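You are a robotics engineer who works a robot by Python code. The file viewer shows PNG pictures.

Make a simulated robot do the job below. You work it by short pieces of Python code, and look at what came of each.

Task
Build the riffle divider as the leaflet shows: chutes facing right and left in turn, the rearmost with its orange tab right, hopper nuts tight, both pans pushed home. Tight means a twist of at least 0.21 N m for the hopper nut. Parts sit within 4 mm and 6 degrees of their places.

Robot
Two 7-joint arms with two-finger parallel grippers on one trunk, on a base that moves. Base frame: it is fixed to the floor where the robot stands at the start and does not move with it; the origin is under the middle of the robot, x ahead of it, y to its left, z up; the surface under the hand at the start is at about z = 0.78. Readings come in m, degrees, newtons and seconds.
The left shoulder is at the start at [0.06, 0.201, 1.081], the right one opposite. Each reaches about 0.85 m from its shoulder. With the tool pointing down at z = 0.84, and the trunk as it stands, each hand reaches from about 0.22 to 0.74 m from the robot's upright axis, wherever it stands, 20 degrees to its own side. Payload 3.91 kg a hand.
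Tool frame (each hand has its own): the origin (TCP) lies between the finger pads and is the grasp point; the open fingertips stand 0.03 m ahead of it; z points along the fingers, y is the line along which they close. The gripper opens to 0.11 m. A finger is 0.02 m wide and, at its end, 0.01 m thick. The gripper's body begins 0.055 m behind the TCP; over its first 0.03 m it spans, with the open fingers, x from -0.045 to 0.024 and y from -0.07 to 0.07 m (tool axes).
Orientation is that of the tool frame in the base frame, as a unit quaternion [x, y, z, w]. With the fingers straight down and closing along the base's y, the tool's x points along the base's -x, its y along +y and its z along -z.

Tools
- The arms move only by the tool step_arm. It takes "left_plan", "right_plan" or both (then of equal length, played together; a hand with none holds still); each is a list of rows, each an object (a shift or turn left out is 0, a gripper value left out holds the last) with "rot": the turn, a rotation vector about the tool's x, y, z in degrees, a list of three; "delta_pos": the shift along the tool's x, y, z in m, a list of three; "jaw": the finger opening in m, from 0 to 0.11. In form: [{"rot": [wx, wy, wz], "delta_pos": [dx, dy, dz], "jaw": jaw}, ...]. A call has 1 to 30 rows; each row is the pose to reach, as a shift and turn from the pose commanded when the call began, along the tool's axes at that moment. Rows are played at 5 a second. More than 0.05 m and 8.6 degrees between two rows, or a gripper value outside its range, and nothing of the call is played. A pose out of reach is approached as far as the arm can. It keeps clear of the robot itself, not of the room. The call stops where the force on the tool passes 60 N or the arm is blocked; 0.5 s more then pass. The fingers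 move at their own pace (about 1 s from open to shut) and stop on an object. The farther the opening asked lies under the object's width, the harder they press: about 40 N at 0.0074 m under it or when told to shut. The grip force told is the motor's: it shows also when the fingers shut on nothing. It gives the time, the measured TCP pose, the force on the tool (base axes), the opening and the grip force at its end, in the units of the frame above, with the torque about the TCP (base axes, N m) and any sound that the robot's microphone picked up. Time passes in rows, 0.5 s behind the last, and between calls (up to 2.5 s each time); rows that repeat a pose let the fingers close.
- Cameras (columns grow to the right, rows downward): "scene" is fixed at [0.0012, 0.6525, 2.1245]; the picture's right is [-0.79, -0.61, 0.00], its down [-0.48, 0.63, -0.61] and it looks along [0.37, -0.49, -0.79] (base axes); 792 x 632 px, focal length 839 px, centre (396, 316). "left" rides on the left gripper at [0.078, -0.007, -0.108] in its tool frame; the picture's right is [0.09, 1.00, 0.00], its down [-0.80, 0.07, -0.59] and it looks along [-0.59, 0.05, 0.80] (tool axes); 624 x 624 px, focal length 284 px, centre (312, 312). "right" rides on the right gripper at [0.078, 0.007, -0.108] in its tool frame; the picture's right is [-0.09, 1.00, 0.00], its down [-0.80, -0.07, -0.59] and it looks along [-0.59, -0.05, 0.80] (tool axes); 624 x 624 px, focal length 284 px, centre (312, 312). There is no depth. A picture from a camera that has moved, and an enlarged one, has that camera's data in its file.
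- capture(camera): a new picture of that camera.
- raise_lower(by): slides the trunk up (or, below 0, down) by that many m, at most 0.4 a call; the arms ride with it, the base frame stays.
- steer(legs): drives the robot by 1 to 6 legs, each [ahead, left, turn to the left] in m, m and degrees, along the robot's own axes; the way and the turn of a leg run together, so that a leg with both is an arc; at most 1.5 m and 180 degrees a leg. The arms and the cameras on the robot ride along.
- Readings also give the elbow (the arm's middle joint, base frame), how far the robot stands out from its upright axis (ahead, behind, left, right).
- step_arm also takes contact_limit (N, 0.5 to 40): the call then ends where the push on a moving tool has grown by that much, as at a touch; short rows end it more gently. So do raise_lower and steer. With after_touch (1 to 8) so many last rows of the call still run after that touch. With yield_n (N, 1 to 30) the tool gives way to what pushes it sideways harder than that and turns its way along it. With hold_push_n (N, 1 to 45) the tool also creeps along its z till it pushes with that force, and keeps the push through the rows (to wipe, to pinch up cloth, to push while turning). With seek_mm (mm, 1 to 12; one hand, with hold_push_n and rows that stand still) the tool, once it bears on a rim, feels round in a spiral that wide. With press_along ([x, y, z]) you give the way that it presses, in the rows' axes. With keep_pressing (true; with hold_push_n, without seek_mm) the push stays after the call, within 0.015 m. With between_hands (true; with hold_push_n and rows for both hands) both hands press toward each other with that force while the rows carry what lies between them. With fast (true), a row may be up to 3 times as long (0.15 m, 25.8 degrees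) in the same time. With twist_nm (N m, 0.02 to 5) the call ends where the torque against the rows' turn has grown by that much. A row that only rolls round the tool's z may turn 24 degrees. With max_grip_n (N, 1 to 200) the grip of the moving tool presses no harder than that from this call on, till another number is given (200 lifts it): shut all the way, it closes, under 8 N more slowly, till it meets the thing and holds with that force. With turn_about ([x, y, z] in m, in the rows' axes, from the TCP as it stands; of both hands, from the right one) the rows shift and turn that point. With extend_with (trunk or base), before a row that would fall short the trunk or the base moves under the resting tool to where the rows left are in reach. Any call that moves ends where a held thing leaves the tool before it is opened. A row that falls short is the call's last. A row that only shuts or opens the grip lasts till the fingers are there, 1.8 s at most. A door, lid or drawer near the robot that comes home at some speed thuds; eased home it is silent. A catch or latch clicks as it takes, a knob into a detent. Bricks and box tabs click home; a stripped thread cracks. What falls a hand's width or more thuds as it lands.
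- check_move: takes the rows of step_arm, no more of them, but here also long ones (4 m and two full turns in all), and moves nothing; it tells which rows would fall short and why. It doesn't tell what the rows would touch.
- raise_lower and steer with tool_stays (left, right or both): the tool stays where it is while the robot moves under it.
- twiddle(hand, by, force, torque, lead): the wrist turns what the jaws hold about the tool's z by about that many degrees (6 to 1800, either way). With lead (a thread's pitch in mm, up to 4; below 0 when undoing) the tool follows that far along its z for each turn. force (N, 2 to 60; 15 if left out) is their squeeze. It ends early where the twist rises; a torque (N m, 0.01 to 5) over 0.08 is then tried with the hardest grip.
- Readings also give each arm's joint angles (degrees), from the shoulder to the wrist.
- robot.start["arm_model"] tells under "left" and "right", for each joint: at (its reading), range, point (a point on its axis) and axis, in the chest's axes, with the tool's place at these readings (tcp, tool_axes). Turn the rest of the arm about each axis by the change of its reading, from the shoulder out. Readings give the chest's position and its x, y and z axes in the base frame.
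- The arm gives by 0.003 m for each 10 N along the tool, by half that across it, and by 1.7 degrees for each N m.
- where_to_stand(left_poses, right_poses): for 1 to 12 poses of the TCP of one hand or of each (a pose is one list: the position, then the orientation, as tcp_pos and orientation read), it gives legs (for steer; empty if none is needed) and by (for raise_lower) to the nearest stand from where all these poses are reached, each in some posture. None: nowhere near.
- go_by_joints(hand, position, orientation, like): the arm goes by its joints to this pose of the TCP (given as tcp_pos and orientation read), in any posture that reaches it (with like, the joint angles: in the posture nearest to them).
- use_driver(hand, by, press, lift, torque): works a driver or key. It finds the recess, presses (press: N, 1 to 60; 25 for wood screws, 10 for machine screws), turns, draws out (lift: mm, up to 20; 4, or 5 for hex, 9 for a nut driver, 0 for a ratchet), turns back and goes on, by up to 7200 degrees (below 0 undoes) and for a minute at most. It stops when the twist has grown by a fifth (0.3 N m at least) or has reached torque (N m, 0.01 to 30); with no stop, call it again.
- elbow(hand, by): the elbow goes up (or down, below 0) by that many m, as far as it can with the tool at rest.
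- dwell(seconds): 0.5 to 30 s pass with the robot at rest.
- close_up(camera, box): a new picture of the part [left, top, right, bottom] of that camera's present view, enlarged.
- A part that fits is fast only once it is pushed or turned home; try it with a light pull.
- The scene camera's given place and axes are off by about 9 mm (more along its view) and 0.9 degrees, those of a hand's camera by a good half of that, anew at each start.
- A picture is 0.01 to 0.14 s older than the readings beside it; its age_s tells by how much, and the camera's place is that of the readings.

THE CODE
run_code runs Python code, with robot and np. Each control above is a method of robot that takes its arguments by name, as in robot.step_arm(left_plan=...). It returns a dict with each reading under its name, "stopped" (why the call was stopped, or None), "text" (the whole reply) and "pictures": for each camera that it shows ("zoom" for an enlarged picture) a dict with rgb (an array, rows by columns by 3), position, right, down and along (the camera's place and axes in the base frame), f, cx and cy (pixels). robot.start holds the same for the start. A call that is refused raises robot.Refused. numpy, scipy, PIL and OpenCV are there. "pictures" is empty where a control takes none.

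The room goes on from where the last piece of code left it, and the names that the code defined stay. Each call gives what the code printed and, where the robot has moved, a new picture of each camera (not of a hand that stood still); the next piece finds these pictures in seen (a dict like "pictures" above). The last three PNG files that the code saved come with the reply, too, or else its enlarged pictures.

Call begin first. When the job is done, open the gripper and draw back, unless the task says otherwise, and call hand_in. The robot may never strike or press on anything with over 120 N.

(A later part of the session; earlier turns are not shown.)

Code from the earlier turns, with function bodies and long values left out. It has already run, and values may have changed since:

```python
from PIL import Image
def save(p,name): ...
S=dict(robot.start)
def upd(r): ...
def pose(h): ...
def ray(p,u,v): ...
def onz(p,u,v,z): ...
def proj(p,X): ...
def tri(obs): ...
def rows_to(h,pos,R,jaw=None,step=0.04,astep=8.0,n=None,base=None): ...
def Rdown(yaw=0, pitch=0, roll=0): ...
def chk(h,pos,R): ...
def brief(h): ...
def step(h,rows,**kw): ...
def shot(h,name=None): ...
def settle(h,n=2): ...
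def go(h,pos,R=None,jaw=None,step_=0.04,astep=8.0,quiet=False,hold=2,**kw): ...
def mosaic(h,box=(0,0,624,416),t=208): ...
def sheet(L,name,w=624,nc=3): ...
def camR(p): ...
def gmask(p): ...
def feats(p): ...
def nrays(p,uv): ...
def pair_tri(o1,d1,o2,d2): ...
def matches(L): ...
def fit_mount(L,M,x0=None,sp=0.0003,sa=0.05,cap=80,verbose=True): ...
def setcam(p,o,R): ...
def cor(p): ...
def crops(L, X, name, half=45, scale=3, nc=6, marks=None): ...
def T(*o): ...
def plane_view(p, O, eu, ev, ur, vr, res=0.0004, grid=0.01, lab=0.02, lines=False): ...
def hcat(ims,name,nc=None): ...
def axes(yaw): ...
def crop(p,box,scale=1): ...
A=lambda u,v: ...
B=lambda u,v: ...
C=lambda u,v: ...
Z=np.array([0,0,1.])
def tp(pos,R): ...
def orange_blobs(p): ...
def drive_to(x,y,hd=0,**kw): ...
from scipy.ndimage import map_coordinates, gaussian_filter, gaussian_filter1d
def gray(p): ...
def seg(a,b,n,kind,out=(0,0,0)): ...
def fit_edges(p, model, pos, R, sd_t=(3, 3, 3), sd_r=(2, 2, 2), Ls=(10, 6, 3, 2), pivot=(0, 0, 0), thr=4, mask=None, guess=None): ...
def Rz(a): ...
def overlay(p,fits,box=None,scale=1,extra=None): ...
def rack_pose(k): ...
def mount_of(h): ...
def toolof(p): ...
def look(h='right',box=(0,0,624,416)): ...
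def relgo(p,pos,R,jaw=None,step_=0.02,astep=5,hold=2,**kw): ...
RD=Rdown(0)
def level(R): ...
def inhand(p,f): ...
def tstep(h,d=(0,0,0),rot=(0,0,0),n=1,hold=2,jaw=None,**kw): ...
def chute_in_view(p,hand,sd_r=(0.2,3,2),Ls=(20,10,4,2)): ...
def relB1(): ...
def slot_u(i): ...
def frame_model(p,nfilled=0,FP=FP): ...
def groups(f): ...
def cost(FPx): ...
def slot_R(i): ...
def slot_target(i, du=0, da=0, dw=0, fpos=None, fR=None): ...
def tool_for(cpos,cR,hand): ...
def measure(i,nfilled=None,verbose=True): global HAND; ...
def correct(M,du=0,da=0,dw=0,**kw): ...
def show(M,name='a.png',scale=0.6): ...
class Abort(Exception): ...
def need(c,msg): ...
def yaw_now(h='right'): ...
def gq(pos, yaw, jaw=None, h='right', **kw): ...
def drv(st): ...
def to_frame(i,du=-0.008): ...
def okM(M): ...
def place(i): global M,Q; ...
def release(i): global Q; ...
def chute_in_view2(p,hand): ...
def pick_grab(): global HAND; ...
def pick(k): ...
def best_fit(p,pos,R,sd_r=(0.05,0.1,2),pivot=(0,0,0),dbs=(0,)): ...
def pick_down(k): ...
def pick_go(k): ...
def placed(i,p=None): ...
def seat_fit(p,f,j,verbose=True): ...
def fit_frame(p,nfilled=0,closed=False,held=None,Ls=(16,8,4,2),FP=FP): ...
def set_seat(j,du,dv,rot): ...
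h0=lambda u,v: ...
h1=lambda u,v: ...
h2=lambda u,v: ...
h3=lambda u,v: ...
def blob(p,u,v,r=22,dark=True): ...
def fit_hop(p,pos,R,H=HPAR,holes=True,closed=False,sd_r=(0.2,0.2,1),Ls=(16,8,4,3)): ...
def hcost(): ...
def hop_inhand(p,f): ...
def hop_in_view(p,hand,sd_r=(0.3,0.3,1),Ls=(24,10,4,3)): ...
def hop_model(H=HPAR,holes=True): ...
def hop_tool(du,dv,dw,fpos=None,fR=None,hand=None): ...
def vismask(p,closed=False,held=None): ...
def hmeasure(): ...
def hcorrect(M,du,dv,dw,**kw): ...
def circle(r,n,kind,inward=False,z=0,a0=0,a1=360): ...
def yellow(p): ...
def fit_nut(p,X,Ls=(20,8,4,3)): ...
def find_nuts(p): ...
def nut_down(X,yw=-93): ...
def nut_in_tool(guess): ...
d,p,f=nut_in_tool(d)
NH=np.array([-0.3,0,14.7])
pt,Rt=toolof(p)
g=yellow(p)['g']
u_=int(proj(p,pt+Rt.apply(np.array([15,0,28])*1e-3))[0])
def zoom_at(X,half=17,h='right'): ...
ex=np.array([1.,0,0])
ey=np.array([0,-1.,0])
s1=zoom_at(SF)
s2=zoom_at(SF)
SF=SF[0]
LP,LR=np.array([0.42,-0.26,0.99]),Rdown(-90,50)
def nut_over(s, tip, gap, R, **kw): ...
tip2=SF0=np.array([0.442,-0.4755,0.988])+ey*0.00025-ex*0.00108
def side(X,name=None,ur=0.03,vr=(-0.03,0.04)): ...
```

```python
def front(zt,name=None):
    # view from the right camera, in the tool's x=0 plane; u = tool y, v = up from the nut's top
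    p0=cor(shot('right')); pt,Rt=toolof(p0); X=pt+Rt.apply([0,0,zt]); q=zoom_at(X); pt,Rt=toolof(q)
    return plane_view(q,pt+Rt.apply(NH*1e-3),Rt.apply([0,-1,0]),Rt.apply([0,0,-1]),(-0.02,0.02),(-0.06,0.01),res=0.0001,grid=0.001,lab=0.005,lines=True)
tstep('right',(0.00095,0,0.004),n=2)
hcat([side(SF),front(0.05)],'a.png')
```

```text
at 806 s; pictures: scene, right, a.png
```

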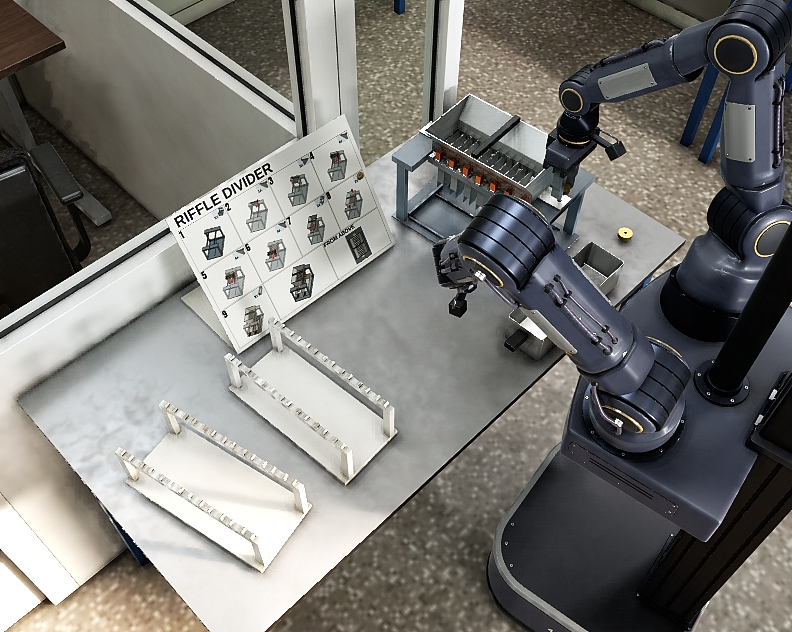

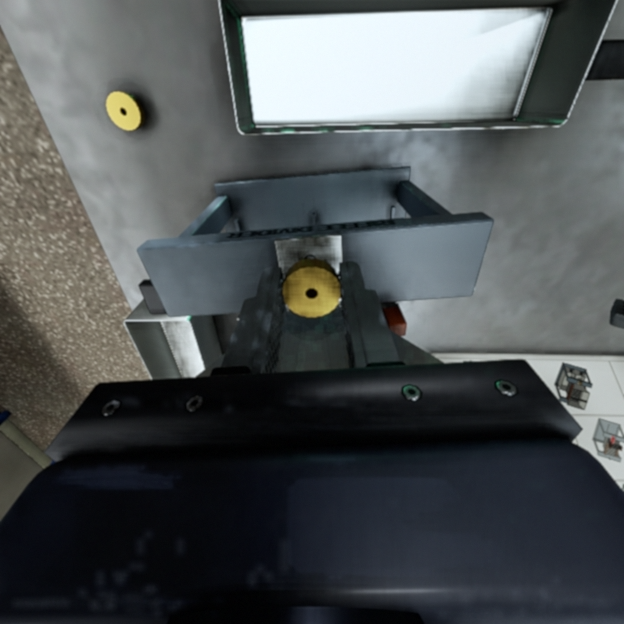

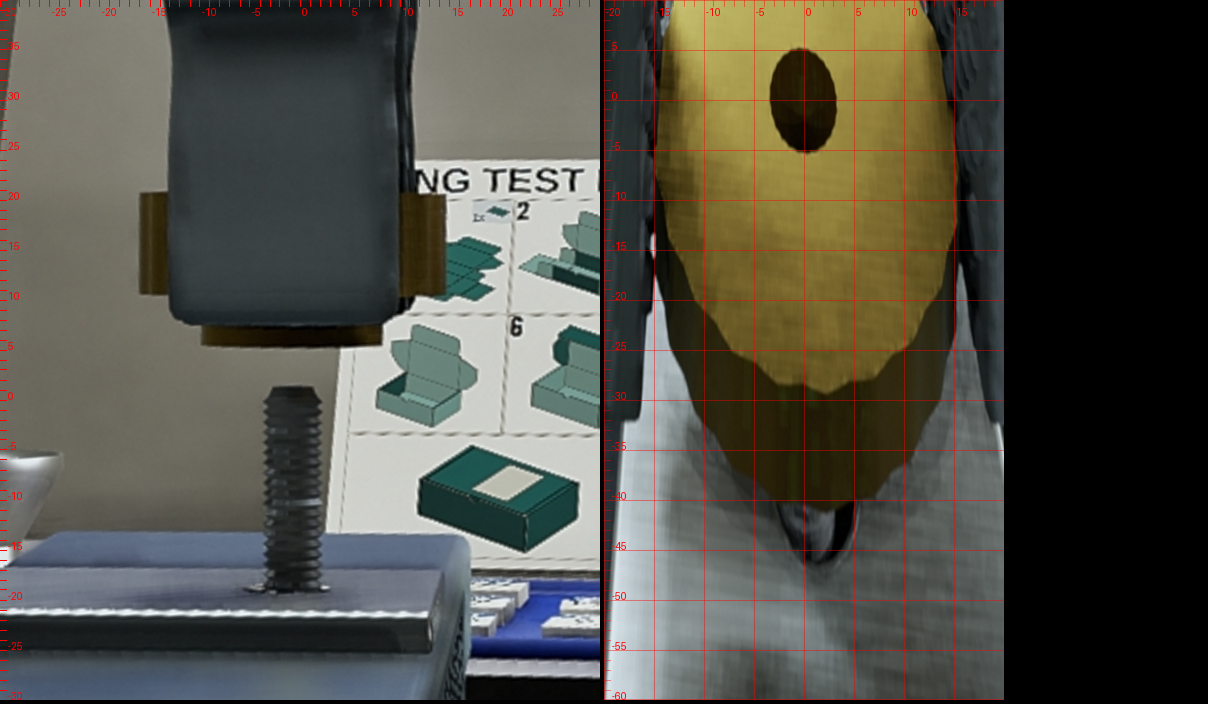

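```python
im=np.asarray(side(SF)).astype(float).mean(2)
for cols in ((262,268),(317,323)):
    pr=im[405:530,cols[0]:cols[1]].mean(1); pr-=gaussian_filter1d(pr,8); ps=np.arange(7,25,0.05); amp=[abs(np.sum(pr*np.exp(2j*np.pi*np.arange(len(pr))/q))) for q in ps]; print('pitch mm',ps[int(np.argmax(amp))]*0.1)
r=tstep('right',(0,-0.0004,0.009),n=12,contact_limit=3); brief('right')
side(SF,'a.png');
```

```text
pitch mm 1.0149999999999988
pitch mm 1.029999999999999
right p [ 0.4383 -0.4758  1.0147] F [-0.1, 0.7, 0.4] T [0.03, -0.08, 0.02] w 0.0288 g 40.7 stop None
at 809 s; pictures: scene, right, a.png
```

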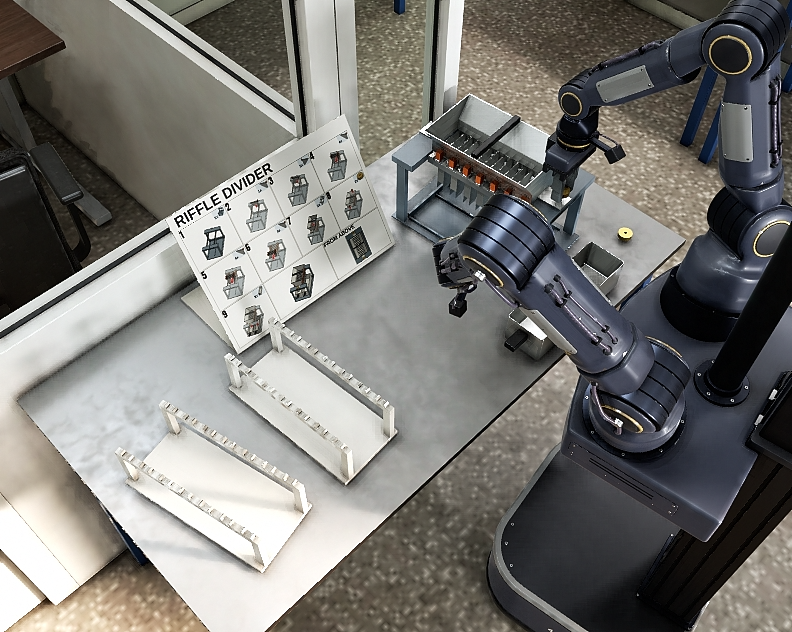

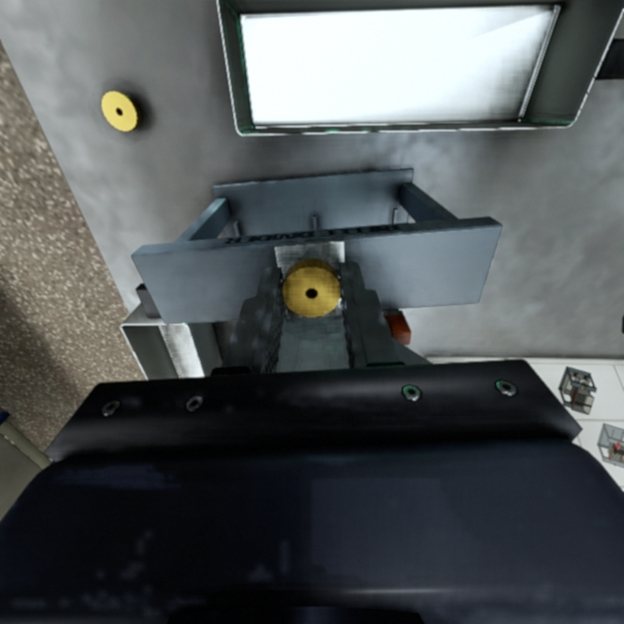

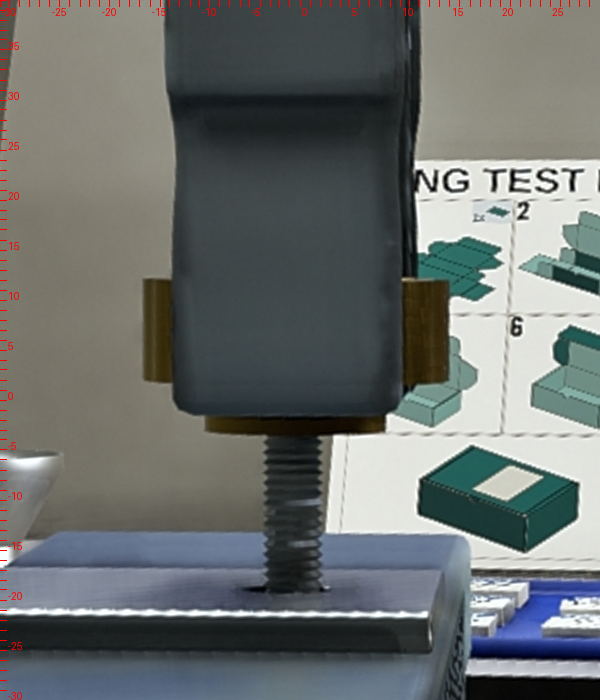

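```python
r=tstep('right',(0,0,0.014),n=18,contact_limit=3); brief('right')
side(SF,'a.png');
```

```text
stopped: stopped in row 15 (right hand): the force on the tool changed by as much as was asked; the commanded pose now lies on the row's line, as far along as the tool got
right p [ 0.4391 -0.4753  1.0049] F [0.7, 2.5, -0.4] T [0.03, 0.0, -0.04] w 0.0288 g 39.8 stop stopped in row 15 (right hand): the force on the tool changed by as much as was asked; the commanded pose now lies on the row's line, as far along as the tool got
at 813 s; pictures: scene, right, a.png
```

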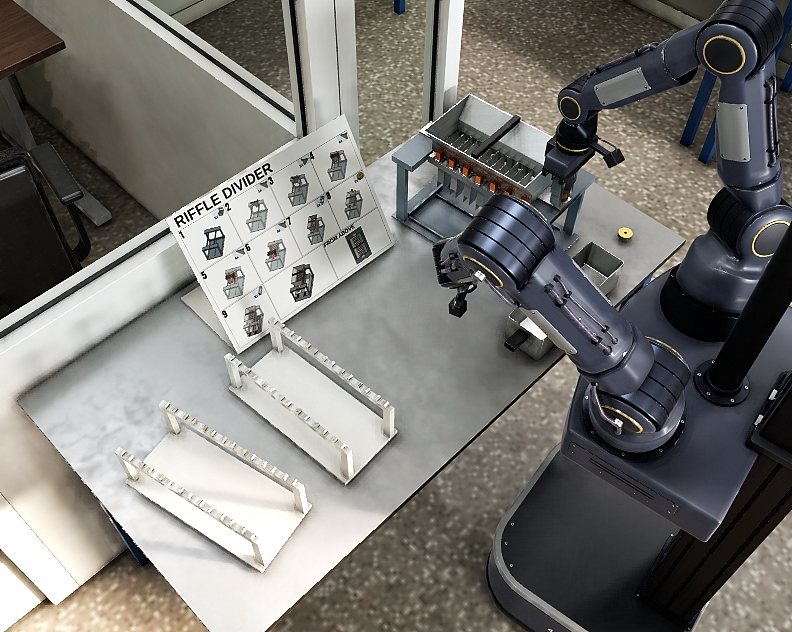

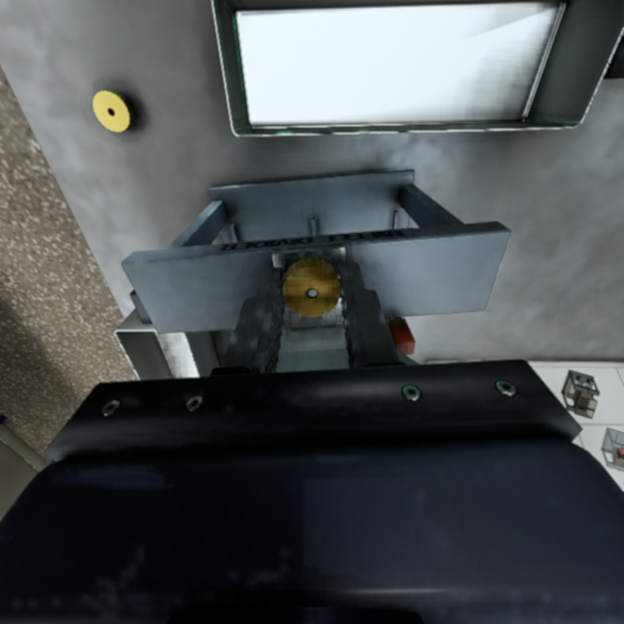

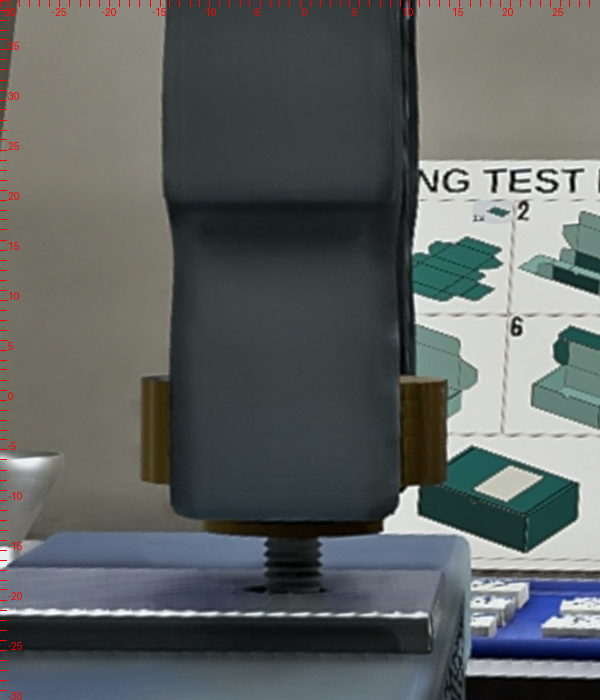

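```python
def extra(r): return [l for l in r['text'].split('\n') if not l.startswith(('left_','right_','time','trunk','robot x','stands','chest'))]
rows=[{'rot':[0,0,10.0*(i+1)]} for i in range(5)]; rows+=[rows[-1]]*3
r=step('right',[{'delta_pos':[0,0,0]}]*8,hold_push_n=4); brief('right'); print(extra(r)); a=side(SF)
r=step('right',rows,hold_push_n=4,twist_nm=0.15); brief('right'); print(extra(r),yaw_now())
hcat([a,side(SF)],'a.png')
```

```text
right p [ 0.4396 -0.4758  1.0029] F [0.0, 2.1, 3.7] T [0.07, 0.02, 0.01] w 0.0288 g 40.1 stop None
["right joints allow a turn about the tool's z of: [230.0, -200.0]"]
right p [ 0.4399 -0.4754  1.0028] F [3.5, 4.3, 3.9] T [0.1, -0.06, 0.0] w 0.0288 g 39.9 stop None
["right joints allow a turn about the tool's z of: [180.0, -250.0]"] -52.87367659621344
at 816 s; pictures: scene, right, a.png
```

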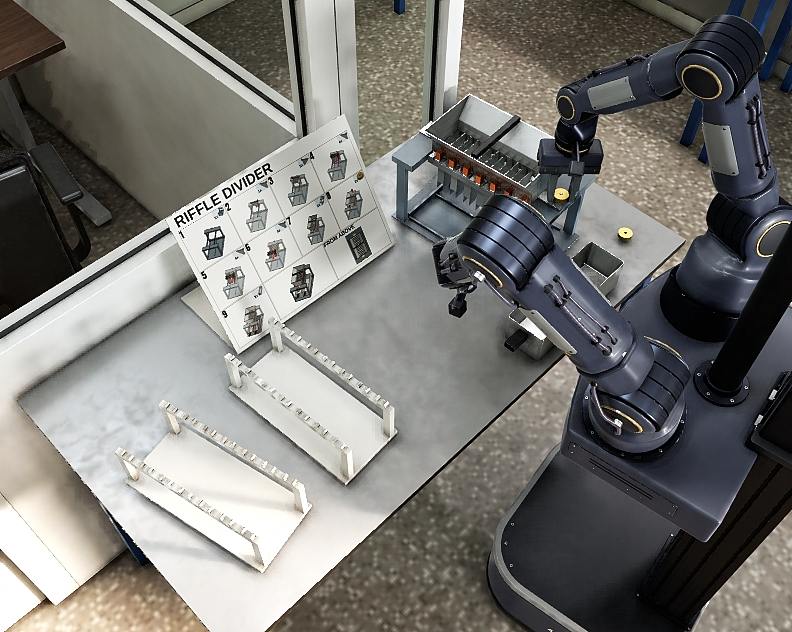

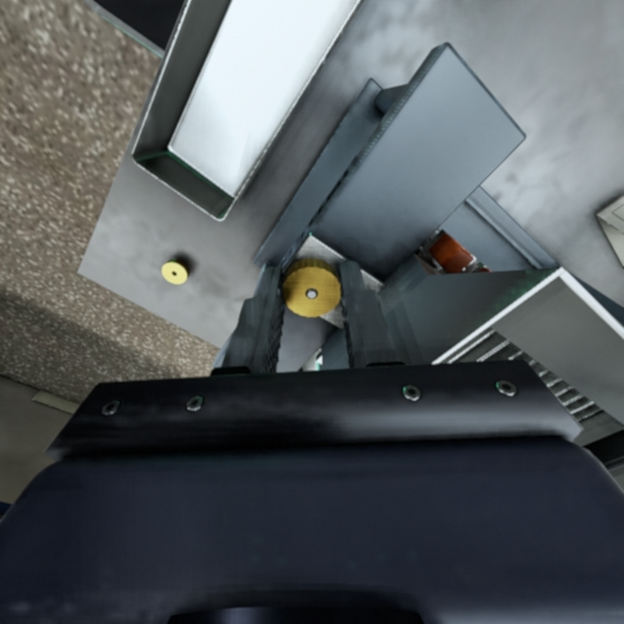

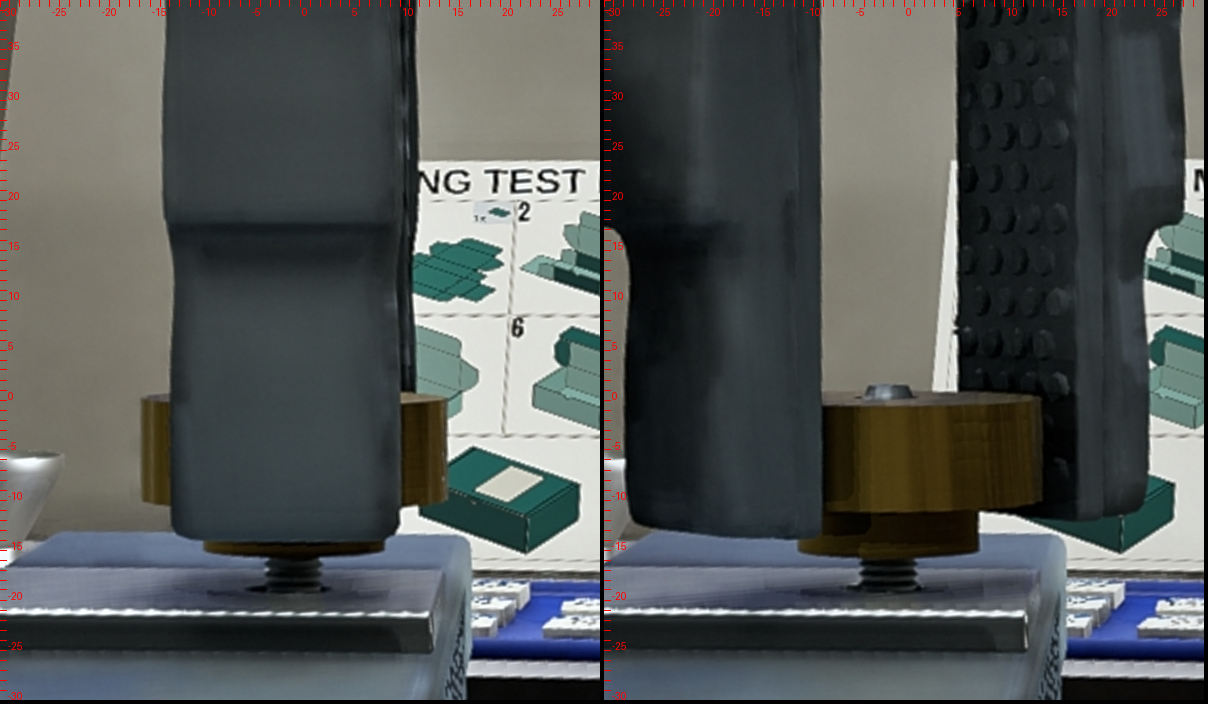

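```python
HOLE=circle(15.1,20,1,a0=-50,a1=50)+circle(15.1,20,1,a0=130,a1=230)
def nut_open(guess=(0,0,15.5)):
    # nut top in the tool frame, jaws open
    p=look(box=(208,208,416,416)); pt,Rt=toolof(p); q=yellow(p); best=None
    for g in ([0,0,0],[2,0,0],[-2,0,0]):
        f=fit_edges(q,circle(15.1,48,1),pt+Rt.apply(np.array(guess)*1e-3),Rt*RD.inv(),sd_t=(3,3,3),sd_r=(.05,.05,.05),Ls=(12,6,3),guess=g+[0,0,0])
        f['score']=np.sum(np.where(f['ok'],np.minimum(f['r']**2,4),4))
        if best is None or f['score']<best['score']: best=f
    return Rt.inv().apply(best['pos']-pt)*1000,best,p
def turn(deg,per=10,lead=0.0,hold=3,**kw):
    n=int(np.ceil(abs(deg)/per)); rows=[{'rot':[0,0,deg*(i+1)/n],'delta_pos':[0,0,lead*(i+1)/n]} for i in range(n)]
    return step('right',rows+[rows[-1]]*hold,**kw)
def wrap(a): return (a+180)%360-180
def rewind(y0,half=50):
    tstep('right',jaw=0.038,hold=3)
    back=-wrap(y0+half-yaw_now()); 
    r=turn(back/2,per=16,hold=2,contact_limit=6); need(not r['stopped'],'touch in rewind')
    d,f,p=nut_open(); need(f['n']>30,'nut fit')
    e=(d-np.array([-0.2,0,15.7]))*1e-3*np.array([0.7,0.7,0.7]); need(np.abs(e).max()<0.004,'nut offset %s'%d)
    n=int(np.ceil(abs(back/2)/16)); rows=[{'rot':[0,0,back/2*(i+1)/n],'delta_pos':[float(x) for x in e]} for i in range(n)]
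    r=step('right',rows+[rows[-1]]*2,contact_limit=6); need(not r['stopped'],'touch in rewind')
    return d
def stroke(y0,half=50,per=8,grip=18,tw=0.1):
    d=rewind(y0,half)
    tstep('right',jaw=0.0,hold=6,max_grip_n=grip); F0=S['right_wrist_force']
    a0=yaw_now(); r=turn(2*half,per=per,lead=0.0005,twist_nm=tw)
    print('nut',np.round(d,1),'F0',F0,'turned',round(wrap(a0-yaw_now()),1),'F',S['right_wrist_force'],'T',S['right_torque'],'z',S['right_tcp_pos'][2],'g',S['right_grip_force'],r['stopped'] or '',[x for x in extra(r) if 'joints allow' not in x and 'stopped' not in x])
    return r
ims=[]
for k in range(3):
    r=stroke(-3); ims.append(side(SF,ur=0.022,vr=(-0.026,0.008)))
    if r['stopped']: break
hcat(ims,'a.png')
```

```text
nut [-2.6  0.9 15.3] F0 [-1.0, 1.8, 1.4] turned 100.2 F [-1.4, 1.1, 2.2] T [0.02, 0.04, -0.04] z 1.0034 g 14.5  []
nut [-0.9  0.5 15.8] F0 [-1.5, 2.1, 1.9] turned 100.0 F [-0.9, -2.5, -0.6] T [0.06, -0.04, 0.01] z 1.0011 g 15.5  []
nut [-0.4  0.1 15.3] F0 [-1.1, 2.6, -0.9] turned 100.1 F [-1.3, -2.5, -0.2] T [0.03, -0.04, 0.02] z 1.0005 g 14.5  []
at 847 s; pictures: scene, a.png
```

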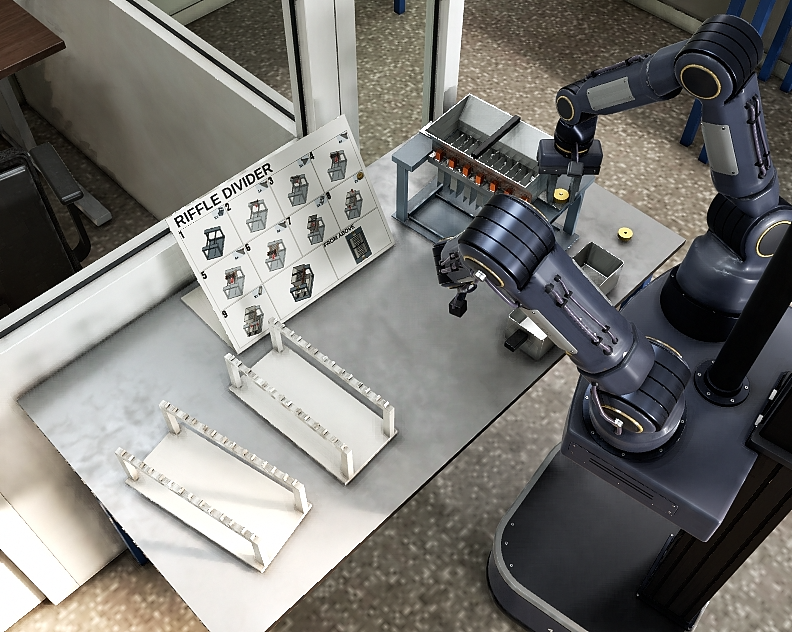

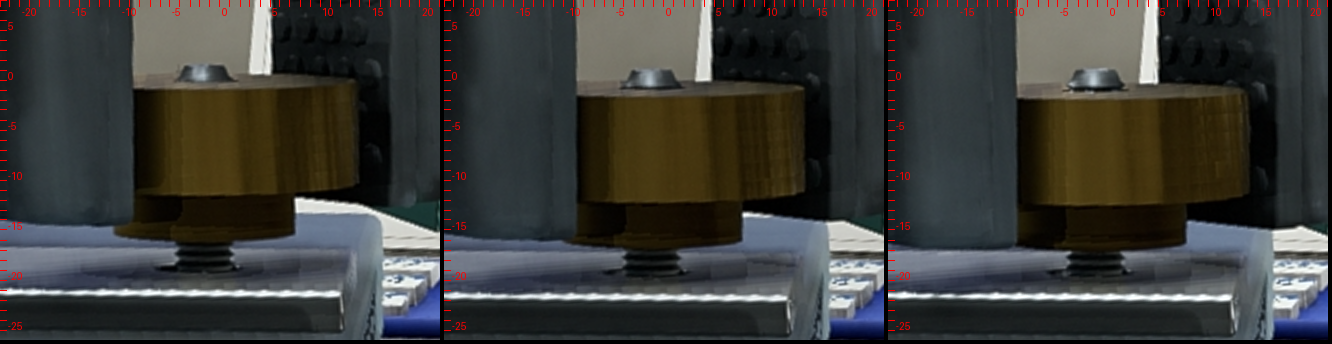

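```python
ims=[]
for k in range(5):
    r=stroke(-3,grip=14,per=6); ims.append(side(SF,ur=0.018,vr=(-0.026,0.008)))
    if r['stopped']: break
hcat(ims,'a.png')
```

```text
nut [ 0.  -0.5 14.9] F0 [-2.6, 0.9, -0.3] turned 100.1 F [-2.6, -0.3, -0.1] T [-0.02, 0.02, 0.02] z 1.0014 g 11.6  []
nut [ 0.1  0.  14.9] F0 [-2.0, 1.8, 1.7] turned 100.2 F [-1.3, -5.3, 2.1] T [-0.04, -0.03, 0.06] z 1.0007 g 11.4  []
nut [-0.  -0.5 14.8] F0 [-1.2, 2.1, 1.8] turned 99.6 F [1.3, -1.6, 2.0] T [0.01, -0.01, -0.03] z 1.0011 g 11.8  []
nut [-0.1 -0.5 15.9] F0 [-0.9, 2.3, 0.3] turned 99.9 F [0.0, -1.6, 2.6] T [0.01, -0.07, -0.02] z 0.9991 g 12.1  []
nut [-0.1 -0.3 15.1] F0 [-3.2, 1.2, -0.8] turned 100.2 F [-2.7, 3.3, 1.6] T [0.06, 0.03, 0.02] z 0.9991 g 11.5  []
at 903 s; pictures: scene, a.png
```

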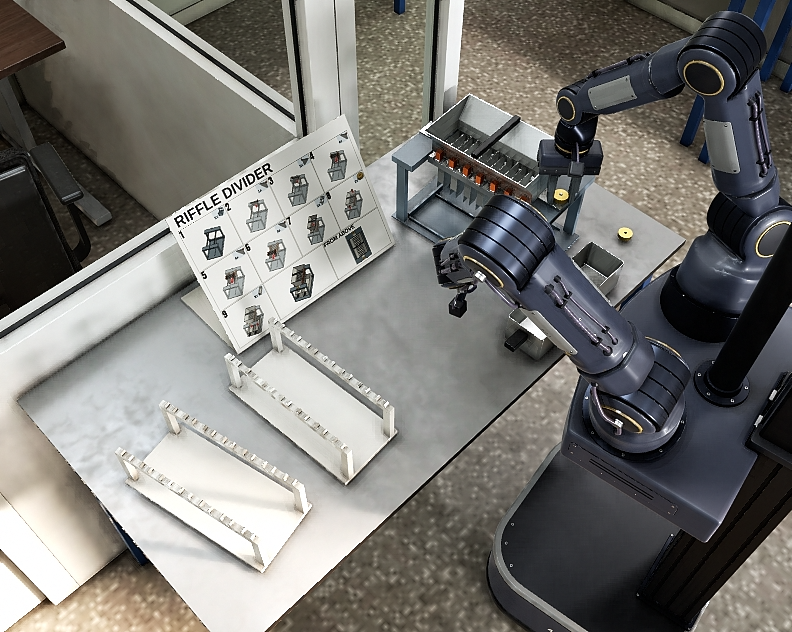

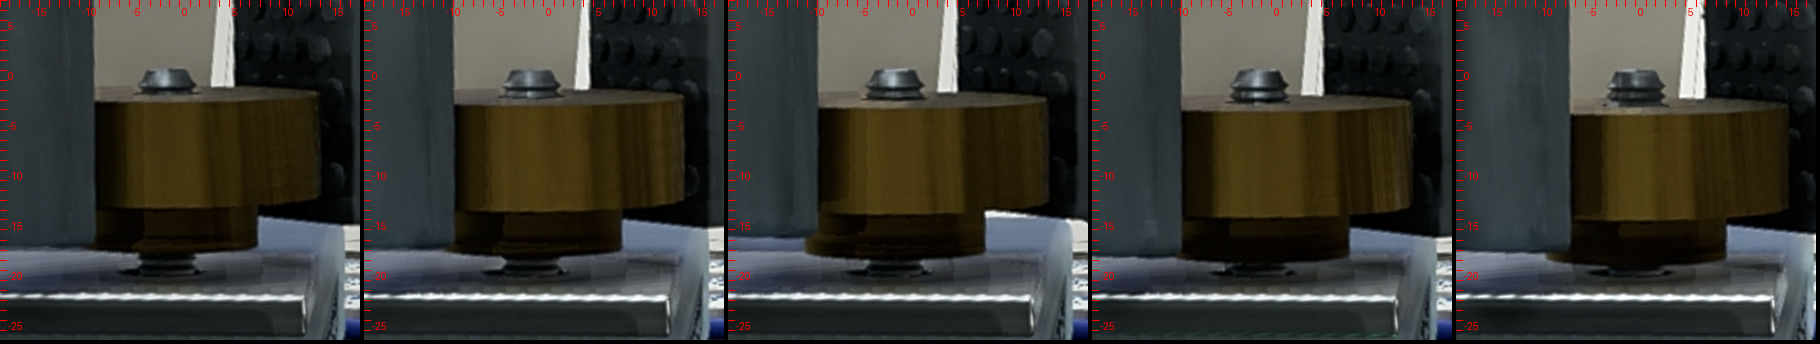

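```python
ims=[]
for k in range(7):
    r=stroke(-3,grip=14,per=3.75,tw=0.1); ims.append(side(SF,ur=0.018,vr=(-0.026,0.008)))
    if r['stopped'] or abs(S['right_torque'][2])>0.1: break
hcat(ims[-5:],'a.png')
```

```text
nut [-0.8  0.6 15.6] F0 [-1.7, 2.1, -0.7] turned 100.3 F [-2.7, 0.1, 2.1] T [0.02, 0.07, -0.01] z 0.9999 g 11.8  []
nut [ 0.2  0.3 15.6] F0 [-1.9, 1.9, 1.3] turned 100.3 F [0.1, -3.8, 2.0] T [0.02, -0.08, 0.02] z 0.9987 g 11.8  []
nut [ 0.1  0.  15.8] F0 [1.5, -1.2, 3.1] turned 99.9 F [0.9, -1.2, 2.0] T [-0.03, 0.01, -0.01] z 0.9992 g 11.3  []
nut [-1.  -0.7 15.1] F0 [-1.2, 1.6, -0.5] turned 99.9 F [-3.6, 0.0, 1.8] T [0.06, 0.03, 0.0] z 0.9982 g 11.6  []
nut [-0.3  0.5 15.3] F0 [-1.1, 1.0, 0.9] turned 99.7 F [1.7, -2.0, 0.2] T [0.0, -0.02, -0.01] z 0.9983 g 11.7  []
nut [-0.4 -0.2 15.6] F0 [-1.8, 3.2, -0.4] turned 100.4 F [-3.9, -0.8, 1.3] T [-0.02, -0.03, 0.02] z 0.9961 g 11.9  []
nut [-0.  -0.  15.4] F0 [-0.7, 2.4, 0.0] turned 7.5 F [-2.1, 2.4, 0.4] T [0.0, -0.04, -0.04] z 0.9971 g 11.5 stopped in row 3 (right hand): the torque grew by the amount asked; the commanded pose is now the measured one []
at 993 s; pictures: scene, right, a.png
```

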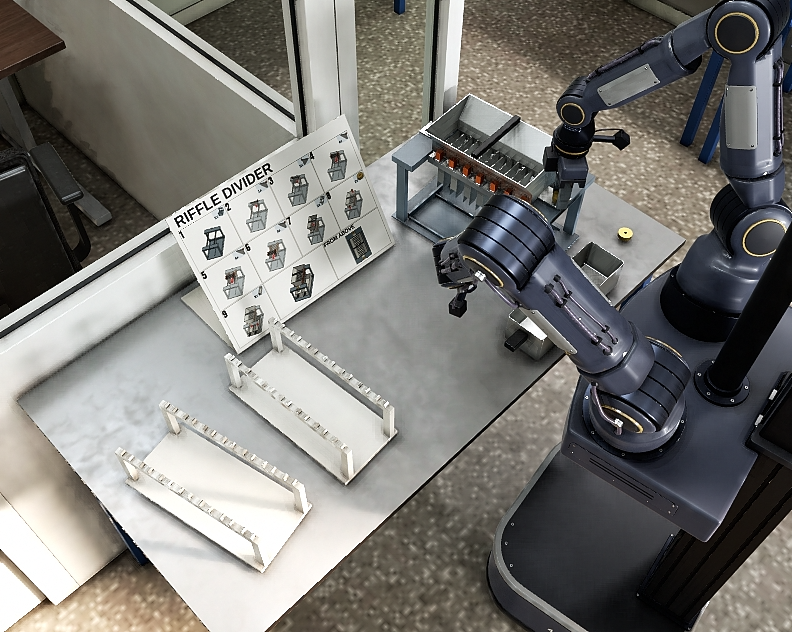

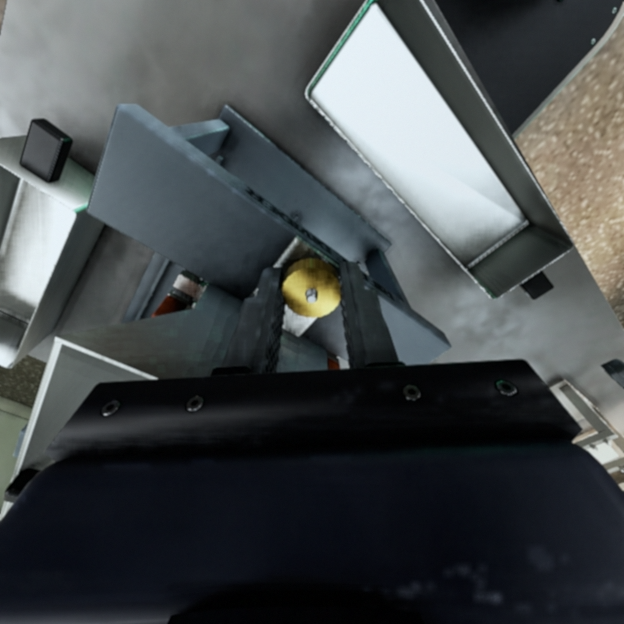

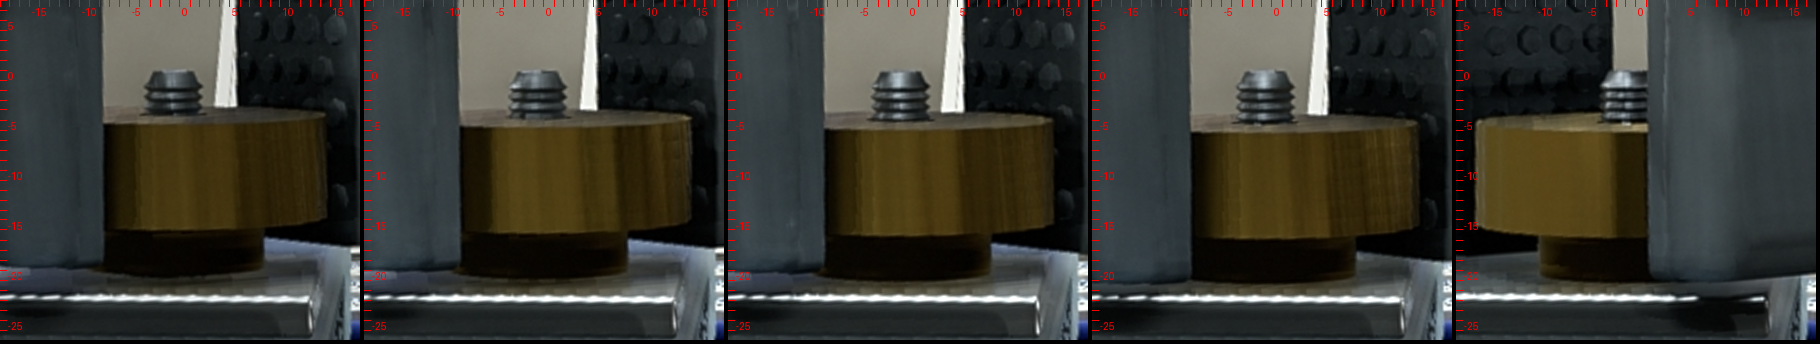

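```python
def torque(n=4):
    T_=[];F_=[]
    for _ in range(n):
        upd(robot.dwell(seconds=0.5)); T_.append(S['right_torque']); F_.append(S['right_mean force'])
    return np.mean(T_,0),np.mean(F_,0)
def regrip_hard():
    tstep('right',jaw=0.038,hold=3); d,f,p=nut_open(); e=(d-np.array([-0.2,0,17.0]))*1e-3; need(np.abs(e).max()<0.004,'offset'); tstep('right',e)
    T0,F0=torque(); tstep('right',jaw=0.0,hold=7,max_grip_n=200); T1,F1=torque(); print('nut',np.round(d,1),'open T',np.round(T0,3),'closed T',np.round(T1,3),'F',np.round(F1,1),'grip',S['right_grip_force'])
    return T0
T0=regrip_hard(); a0=yaw_now()
for k in range(12):
    r=turn(1.5,per=0.5,hold=2); T_,F_=torque(3); print(round(wrap(a0-yaw_now()),1),np.round(T_,3),np.round(F_,1),[x for x in extra(r) if 'joints allow' not in x])
    if abs(T_[2])>0.2: break
side(SF,'a.png',ur=0.022,vr=(-0.026,0.008));
```

```text
nut [-0.9  0.6 14.8] open T [ 0.    -0.003 -0.012] closed T [-0.08  -0.038 -0.018] F [ 1.8 -1.9  0.3] grip 40.0
1.3 [-0.01  -0.037  0.04 ] [ 1.5 -1.2  2.3] []
2.6 [-0.007 -0.037  0.073] [ 1.6 -1.2  2.2] []
4.5 [-0.037 -0.107  0.057] [-0.5 -3.   2.4] []
5.7 [-0.013 -0.077  0.07 ] [-0.3 -3.   2.4] []
7.2 [-0.01  -0.02   0.067] [-0.7  1.7  1.7] []
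8.9 [ 0.    -0.027  0.043] [ 1.6 -1.   2. ] []
10.1 [-0.007 -0.047  0.047] [-1.1  1.6  1.9] []
11.5 [ 0.007 -0.037  0.033] [ 1.4 -1.   2.1] []
12.9 [ 0.01  -0.033  0.057] [ 1.9 -1.4  2.2] []
14.4 [ 0.017 -0.037  0.08 ] [ 1.9 -1.3  2.2] []
16.0 [-0.017 -0.02   0.04 ] [ 1.6 -1.4  2. ] []
17.6 [ 0.003 -0.027  0.063] [ 2.  -1.2  2.2] []
at 1032 s; pictures: scene, right, a.png
```

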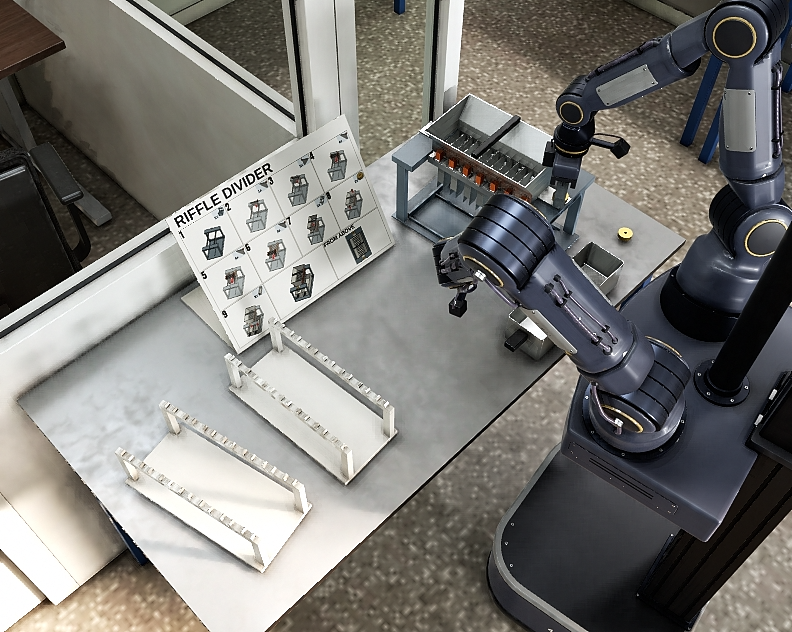

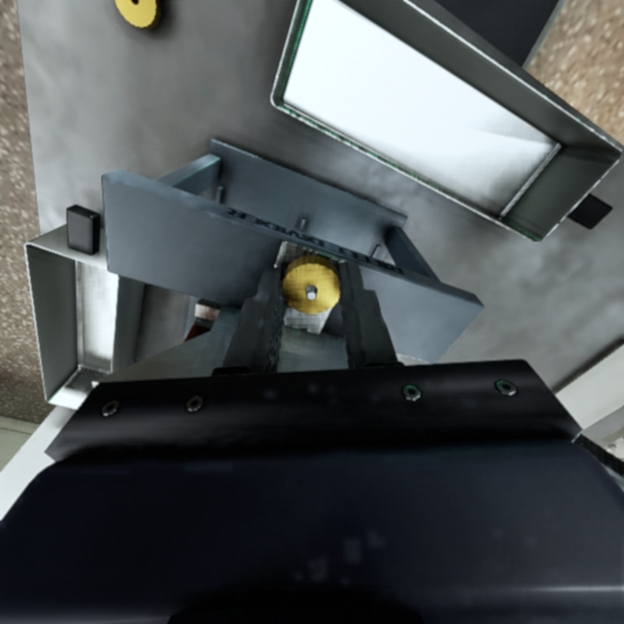

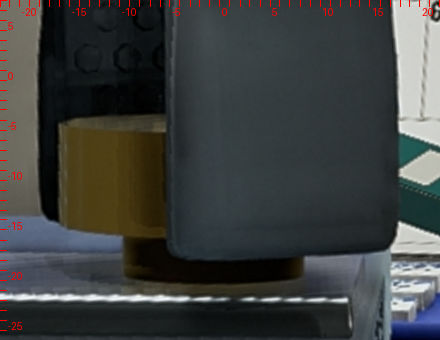

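```python
def tighten(y0,goal=0.30,half=50,stepdeg=4.0,nmax=25):
    for k in range(nmax):
        if wrap(y0-yaw_now())>half-2: print('end of stroke'); return False
        r=turn(stepdeg,per=0.8,hold=2,twist_nm=goal+0.12); T_,F_=torque(3)
        print(round(wrap(y0-yaw_now()),1),np.round(T_,3),np.round(F_,1),[x for x in extra(r) if 'joints allow' not in x])
        if abs(T_[2])>goal or r['stopped']: return True
        if abs(T_[2])>0.16: stepdeg=2.0
    return False
ok=tighten(-3)
side(SF,'a.png',ur=0.022,vr=(-0.026,0.008));
```

```text
-21.1 [-0.007 -0.063  0.07 ] [-0.3 -2.5  2.9] []
-17.0 [-0.003 -0.02   0.067] [ 2.  -1.2  2.2] []
-13.0 [ 0.    -0.043  0.07 ] [ 1.8 -1.2  2. ] []
-8.8 [-0.003 -0.05   0.107] [ 1.6 -2.1  2.2] []
-4.8 [ 0.043 -0.017  0.12 ] [ 3.6 -3.4  2.3] []
-0.7 [-0.007 -0.027  0.083] [ 2.1 -1.7  2.4] []
3.3 [ 0.    -0.057  0.087] [ 2.5 -1.   0.1] []
7.2 [-0.027 -0.07   0.08 ] [-0.1 -3.3  2.8] []
11.2 [ 0.013 -0.06   0.103] [-0.4 -3.   2.7] []
15.1 [-0.017 -0.09   0.097] [-0.3 -3.  -0.3] []
19.1 [-0.02 -0.04  0.08] [ 1.6 -1.6  0. ] []
23.1 [-0.01  -0.07   0.117] [-0.3 -2.8 -0.1] []
27.1 [-0.04  -0.023  0.097] [ 2.9 -2.9  1.7] []
31.2 [-0.013 -0.087  0.11 ] [-0.2 -3.5 -0.3] []
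34.8 [ 0.01 -0.05  0.11] [ 1.6 -1.2 -0.1] []
38.8 [-0.06  -0.06   0.107] [ 1.8 -2.1  0. ] []
43.3 [-0.037 -0.047  0.14 ] [ 1.5 -4.7  0. ] []
47.2 [-0.007 -0.077  0.12 ] [-0.1 -3.5 -0. ] []
51.1 [-0.003 -0.043  0.107] [-1.1 -3.2  2.2] []
end of stroke
at 1100 s; pictures: scene, right, a.png
```

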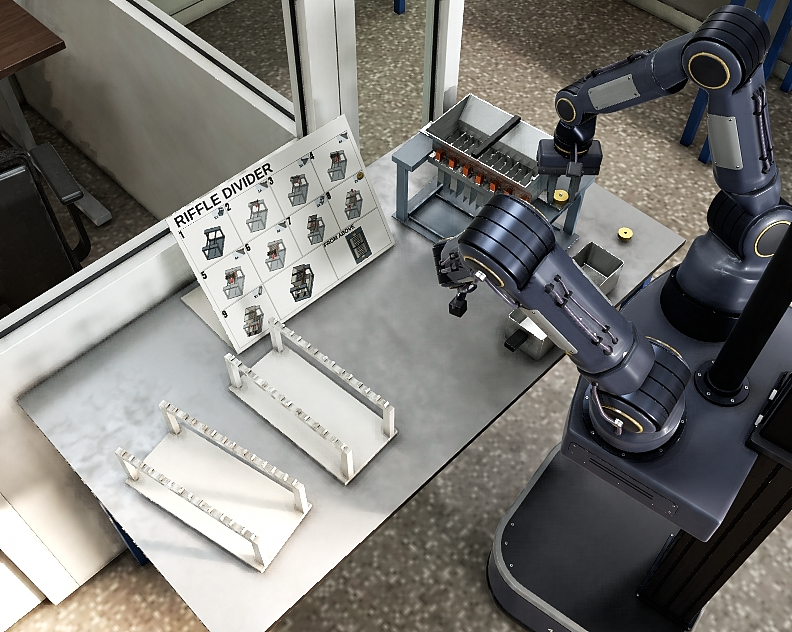

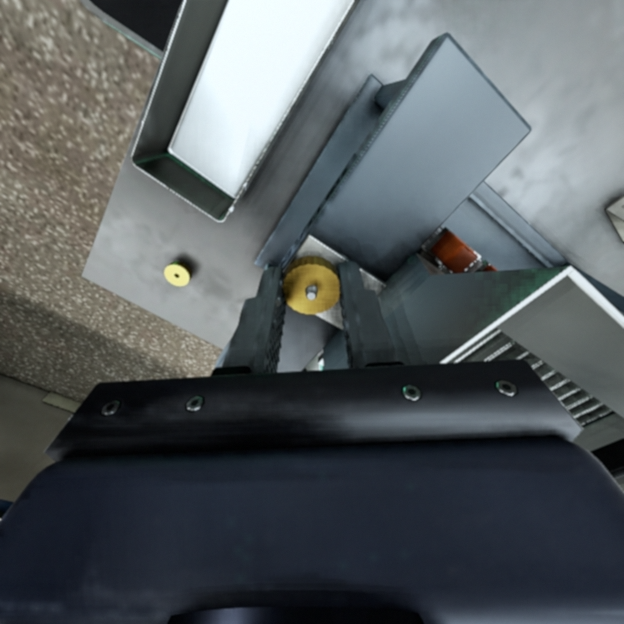

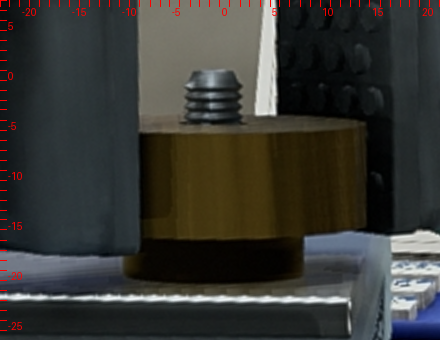

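```python
def tighten(y0,goal=0.30,half=50,stepdeg=10.0,nmax=25):
    for k in range(nmax):
        left=half-wrap(y0-yaw_now())
        if left<2: print('end of stroke'); return False
        r=turn(min(stepdeg,left),per=1.0,hold=2,twist_nm=goal+0.15); t1=S['right_torque'][2]; T_,F_=torque(3)
        print(round(wrap(y0-yaw_now()),1),t1,np.round(T_,3),np.round(F_,1),[x for x in extra(r) if 'joints allow' not in x])
        if abs(T_[2])>goal or r['stopped']: return True
        if abs(T_[2])>0.22: stepdeg=5.0
    return False
def hard_stroke(y0,goal=0.30):
    rewind(y0); tstep('right',(0,0,-0.001)); tstep('right',jaw=0.0,hold=7,max_grip_n=200)
    return tighten(y0,goal)
for k in range(2):
    ok=hard_stroke(-3)
    if ok: break
side(SF,'a.png',ur=0.022,vr=(-0.026,0.008));
```

```text
-40.2 0.13 [0.073 0.023 0.097] [-1.3  1.5  1.9] []
-30.1 0.17 [0.087 0.05  0.143] [-3.2  0.1  2.2] []
-20.0 0.28 [0.05  0.037 0.147] [-2.8  0.5 -0. ] []
-10.2 0.22 [-0.023  0.077  0.153] [-3.2  0.4 -0.1] []
-0.1 0.25 [0.05  0.007 0.15 ] [-3.5 -0.3  2.2] []
9.7 0.22 [-0.023 -0.03   0.123] [ 1.3 -0.3 -0.1] []
20.0 0.37 [ 0.02  -0.027  0.17 ] [-1.   1.7  0.1] []
29.8 0.18 [-0.033 -0.03   0.13 ] [ 0.6 -0.7  0.2] []
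40.1 0.16 [ 0.007 -0.03   0.153] [ 1.6 -1.3  2.2] []
43.9 -0.08 [ 0.067 -0.007 -0.047] [-1.   1.4  0. ] ['stopped in row 7 (right hand): the torque grew by the amount asked; the commanded pose is now the measured one']
at 1162 s; pictures: scene, right, a.png
```

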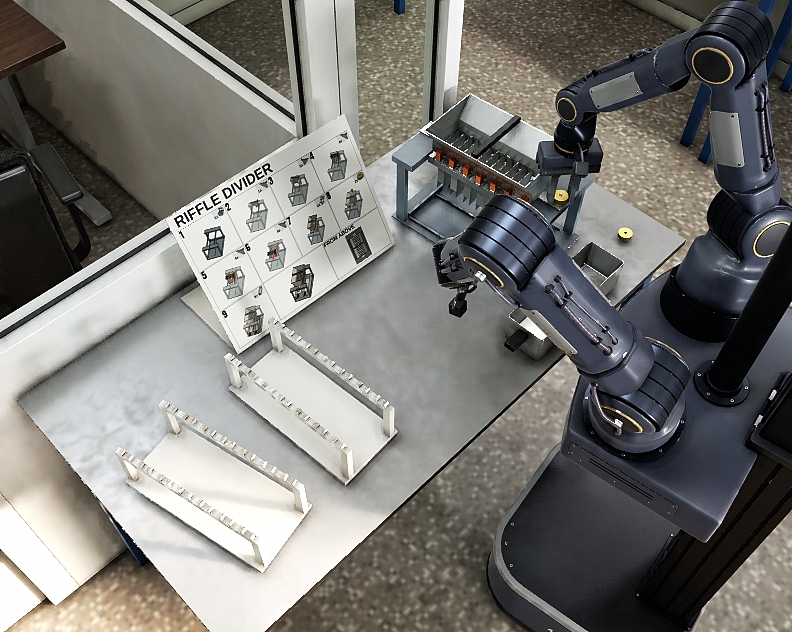

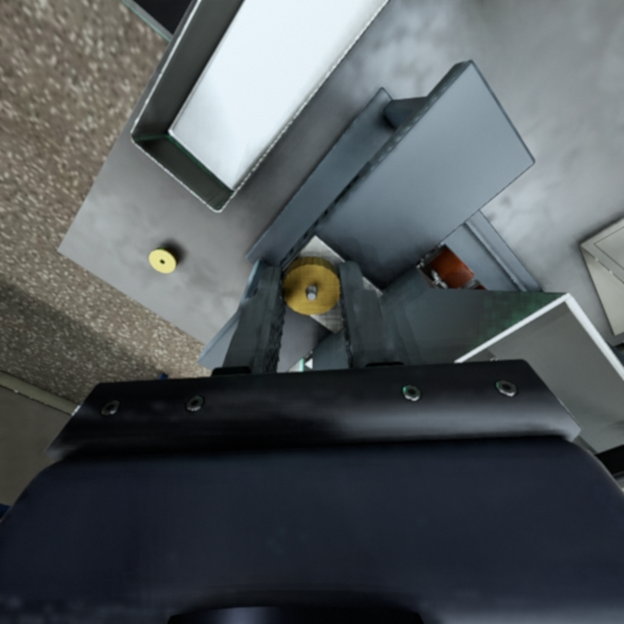

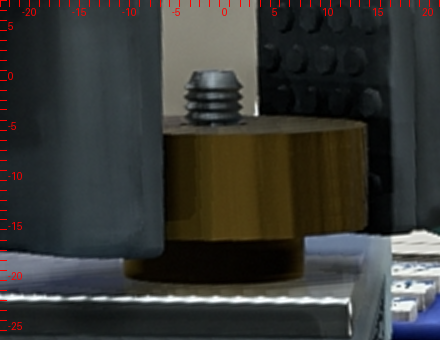

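```python
rewind(-3,half=10); tstep('right',(0,0,-0.001)); tstep('right',jaw=0.0,hold=7,max_grip_n=200)
T_,F_=torque(3); print('start',np.round(T_,3),np.round(F_,1))
for k in range(2):
    a0=yaw_now(); r=turn(6,per=0.3,hold=2,twist_nm=0.30); print('turned',round(wrap(a0-yaw_now()),2),S['right_torque'],extra(r))
side(SF,'a.png',ur=0.022,vr=(-0.026,0.008));
```

```text
start [-0.027  0.013  0.023] [-0.1  0.1 -0.2]
turned 0.46 [-0.16, -0.07, -0.05] ["right joints allow a turn about the tool's z of: [230.0, -200.0]", 'stopped in row 3 (right hand): the torque grew by the amount asked; the commanded pose is now the measured one']
turned 0.11 [0.06, -0.01, -0.1] ["right joints allow a turn about the tool's z of: [230.0, -200.0]", 'stopped in row 5 (right hand): the torque grew by the amount asked; the commanded pose is now the measured one']
at 1172 s; pictures: scene, right, a.png
```

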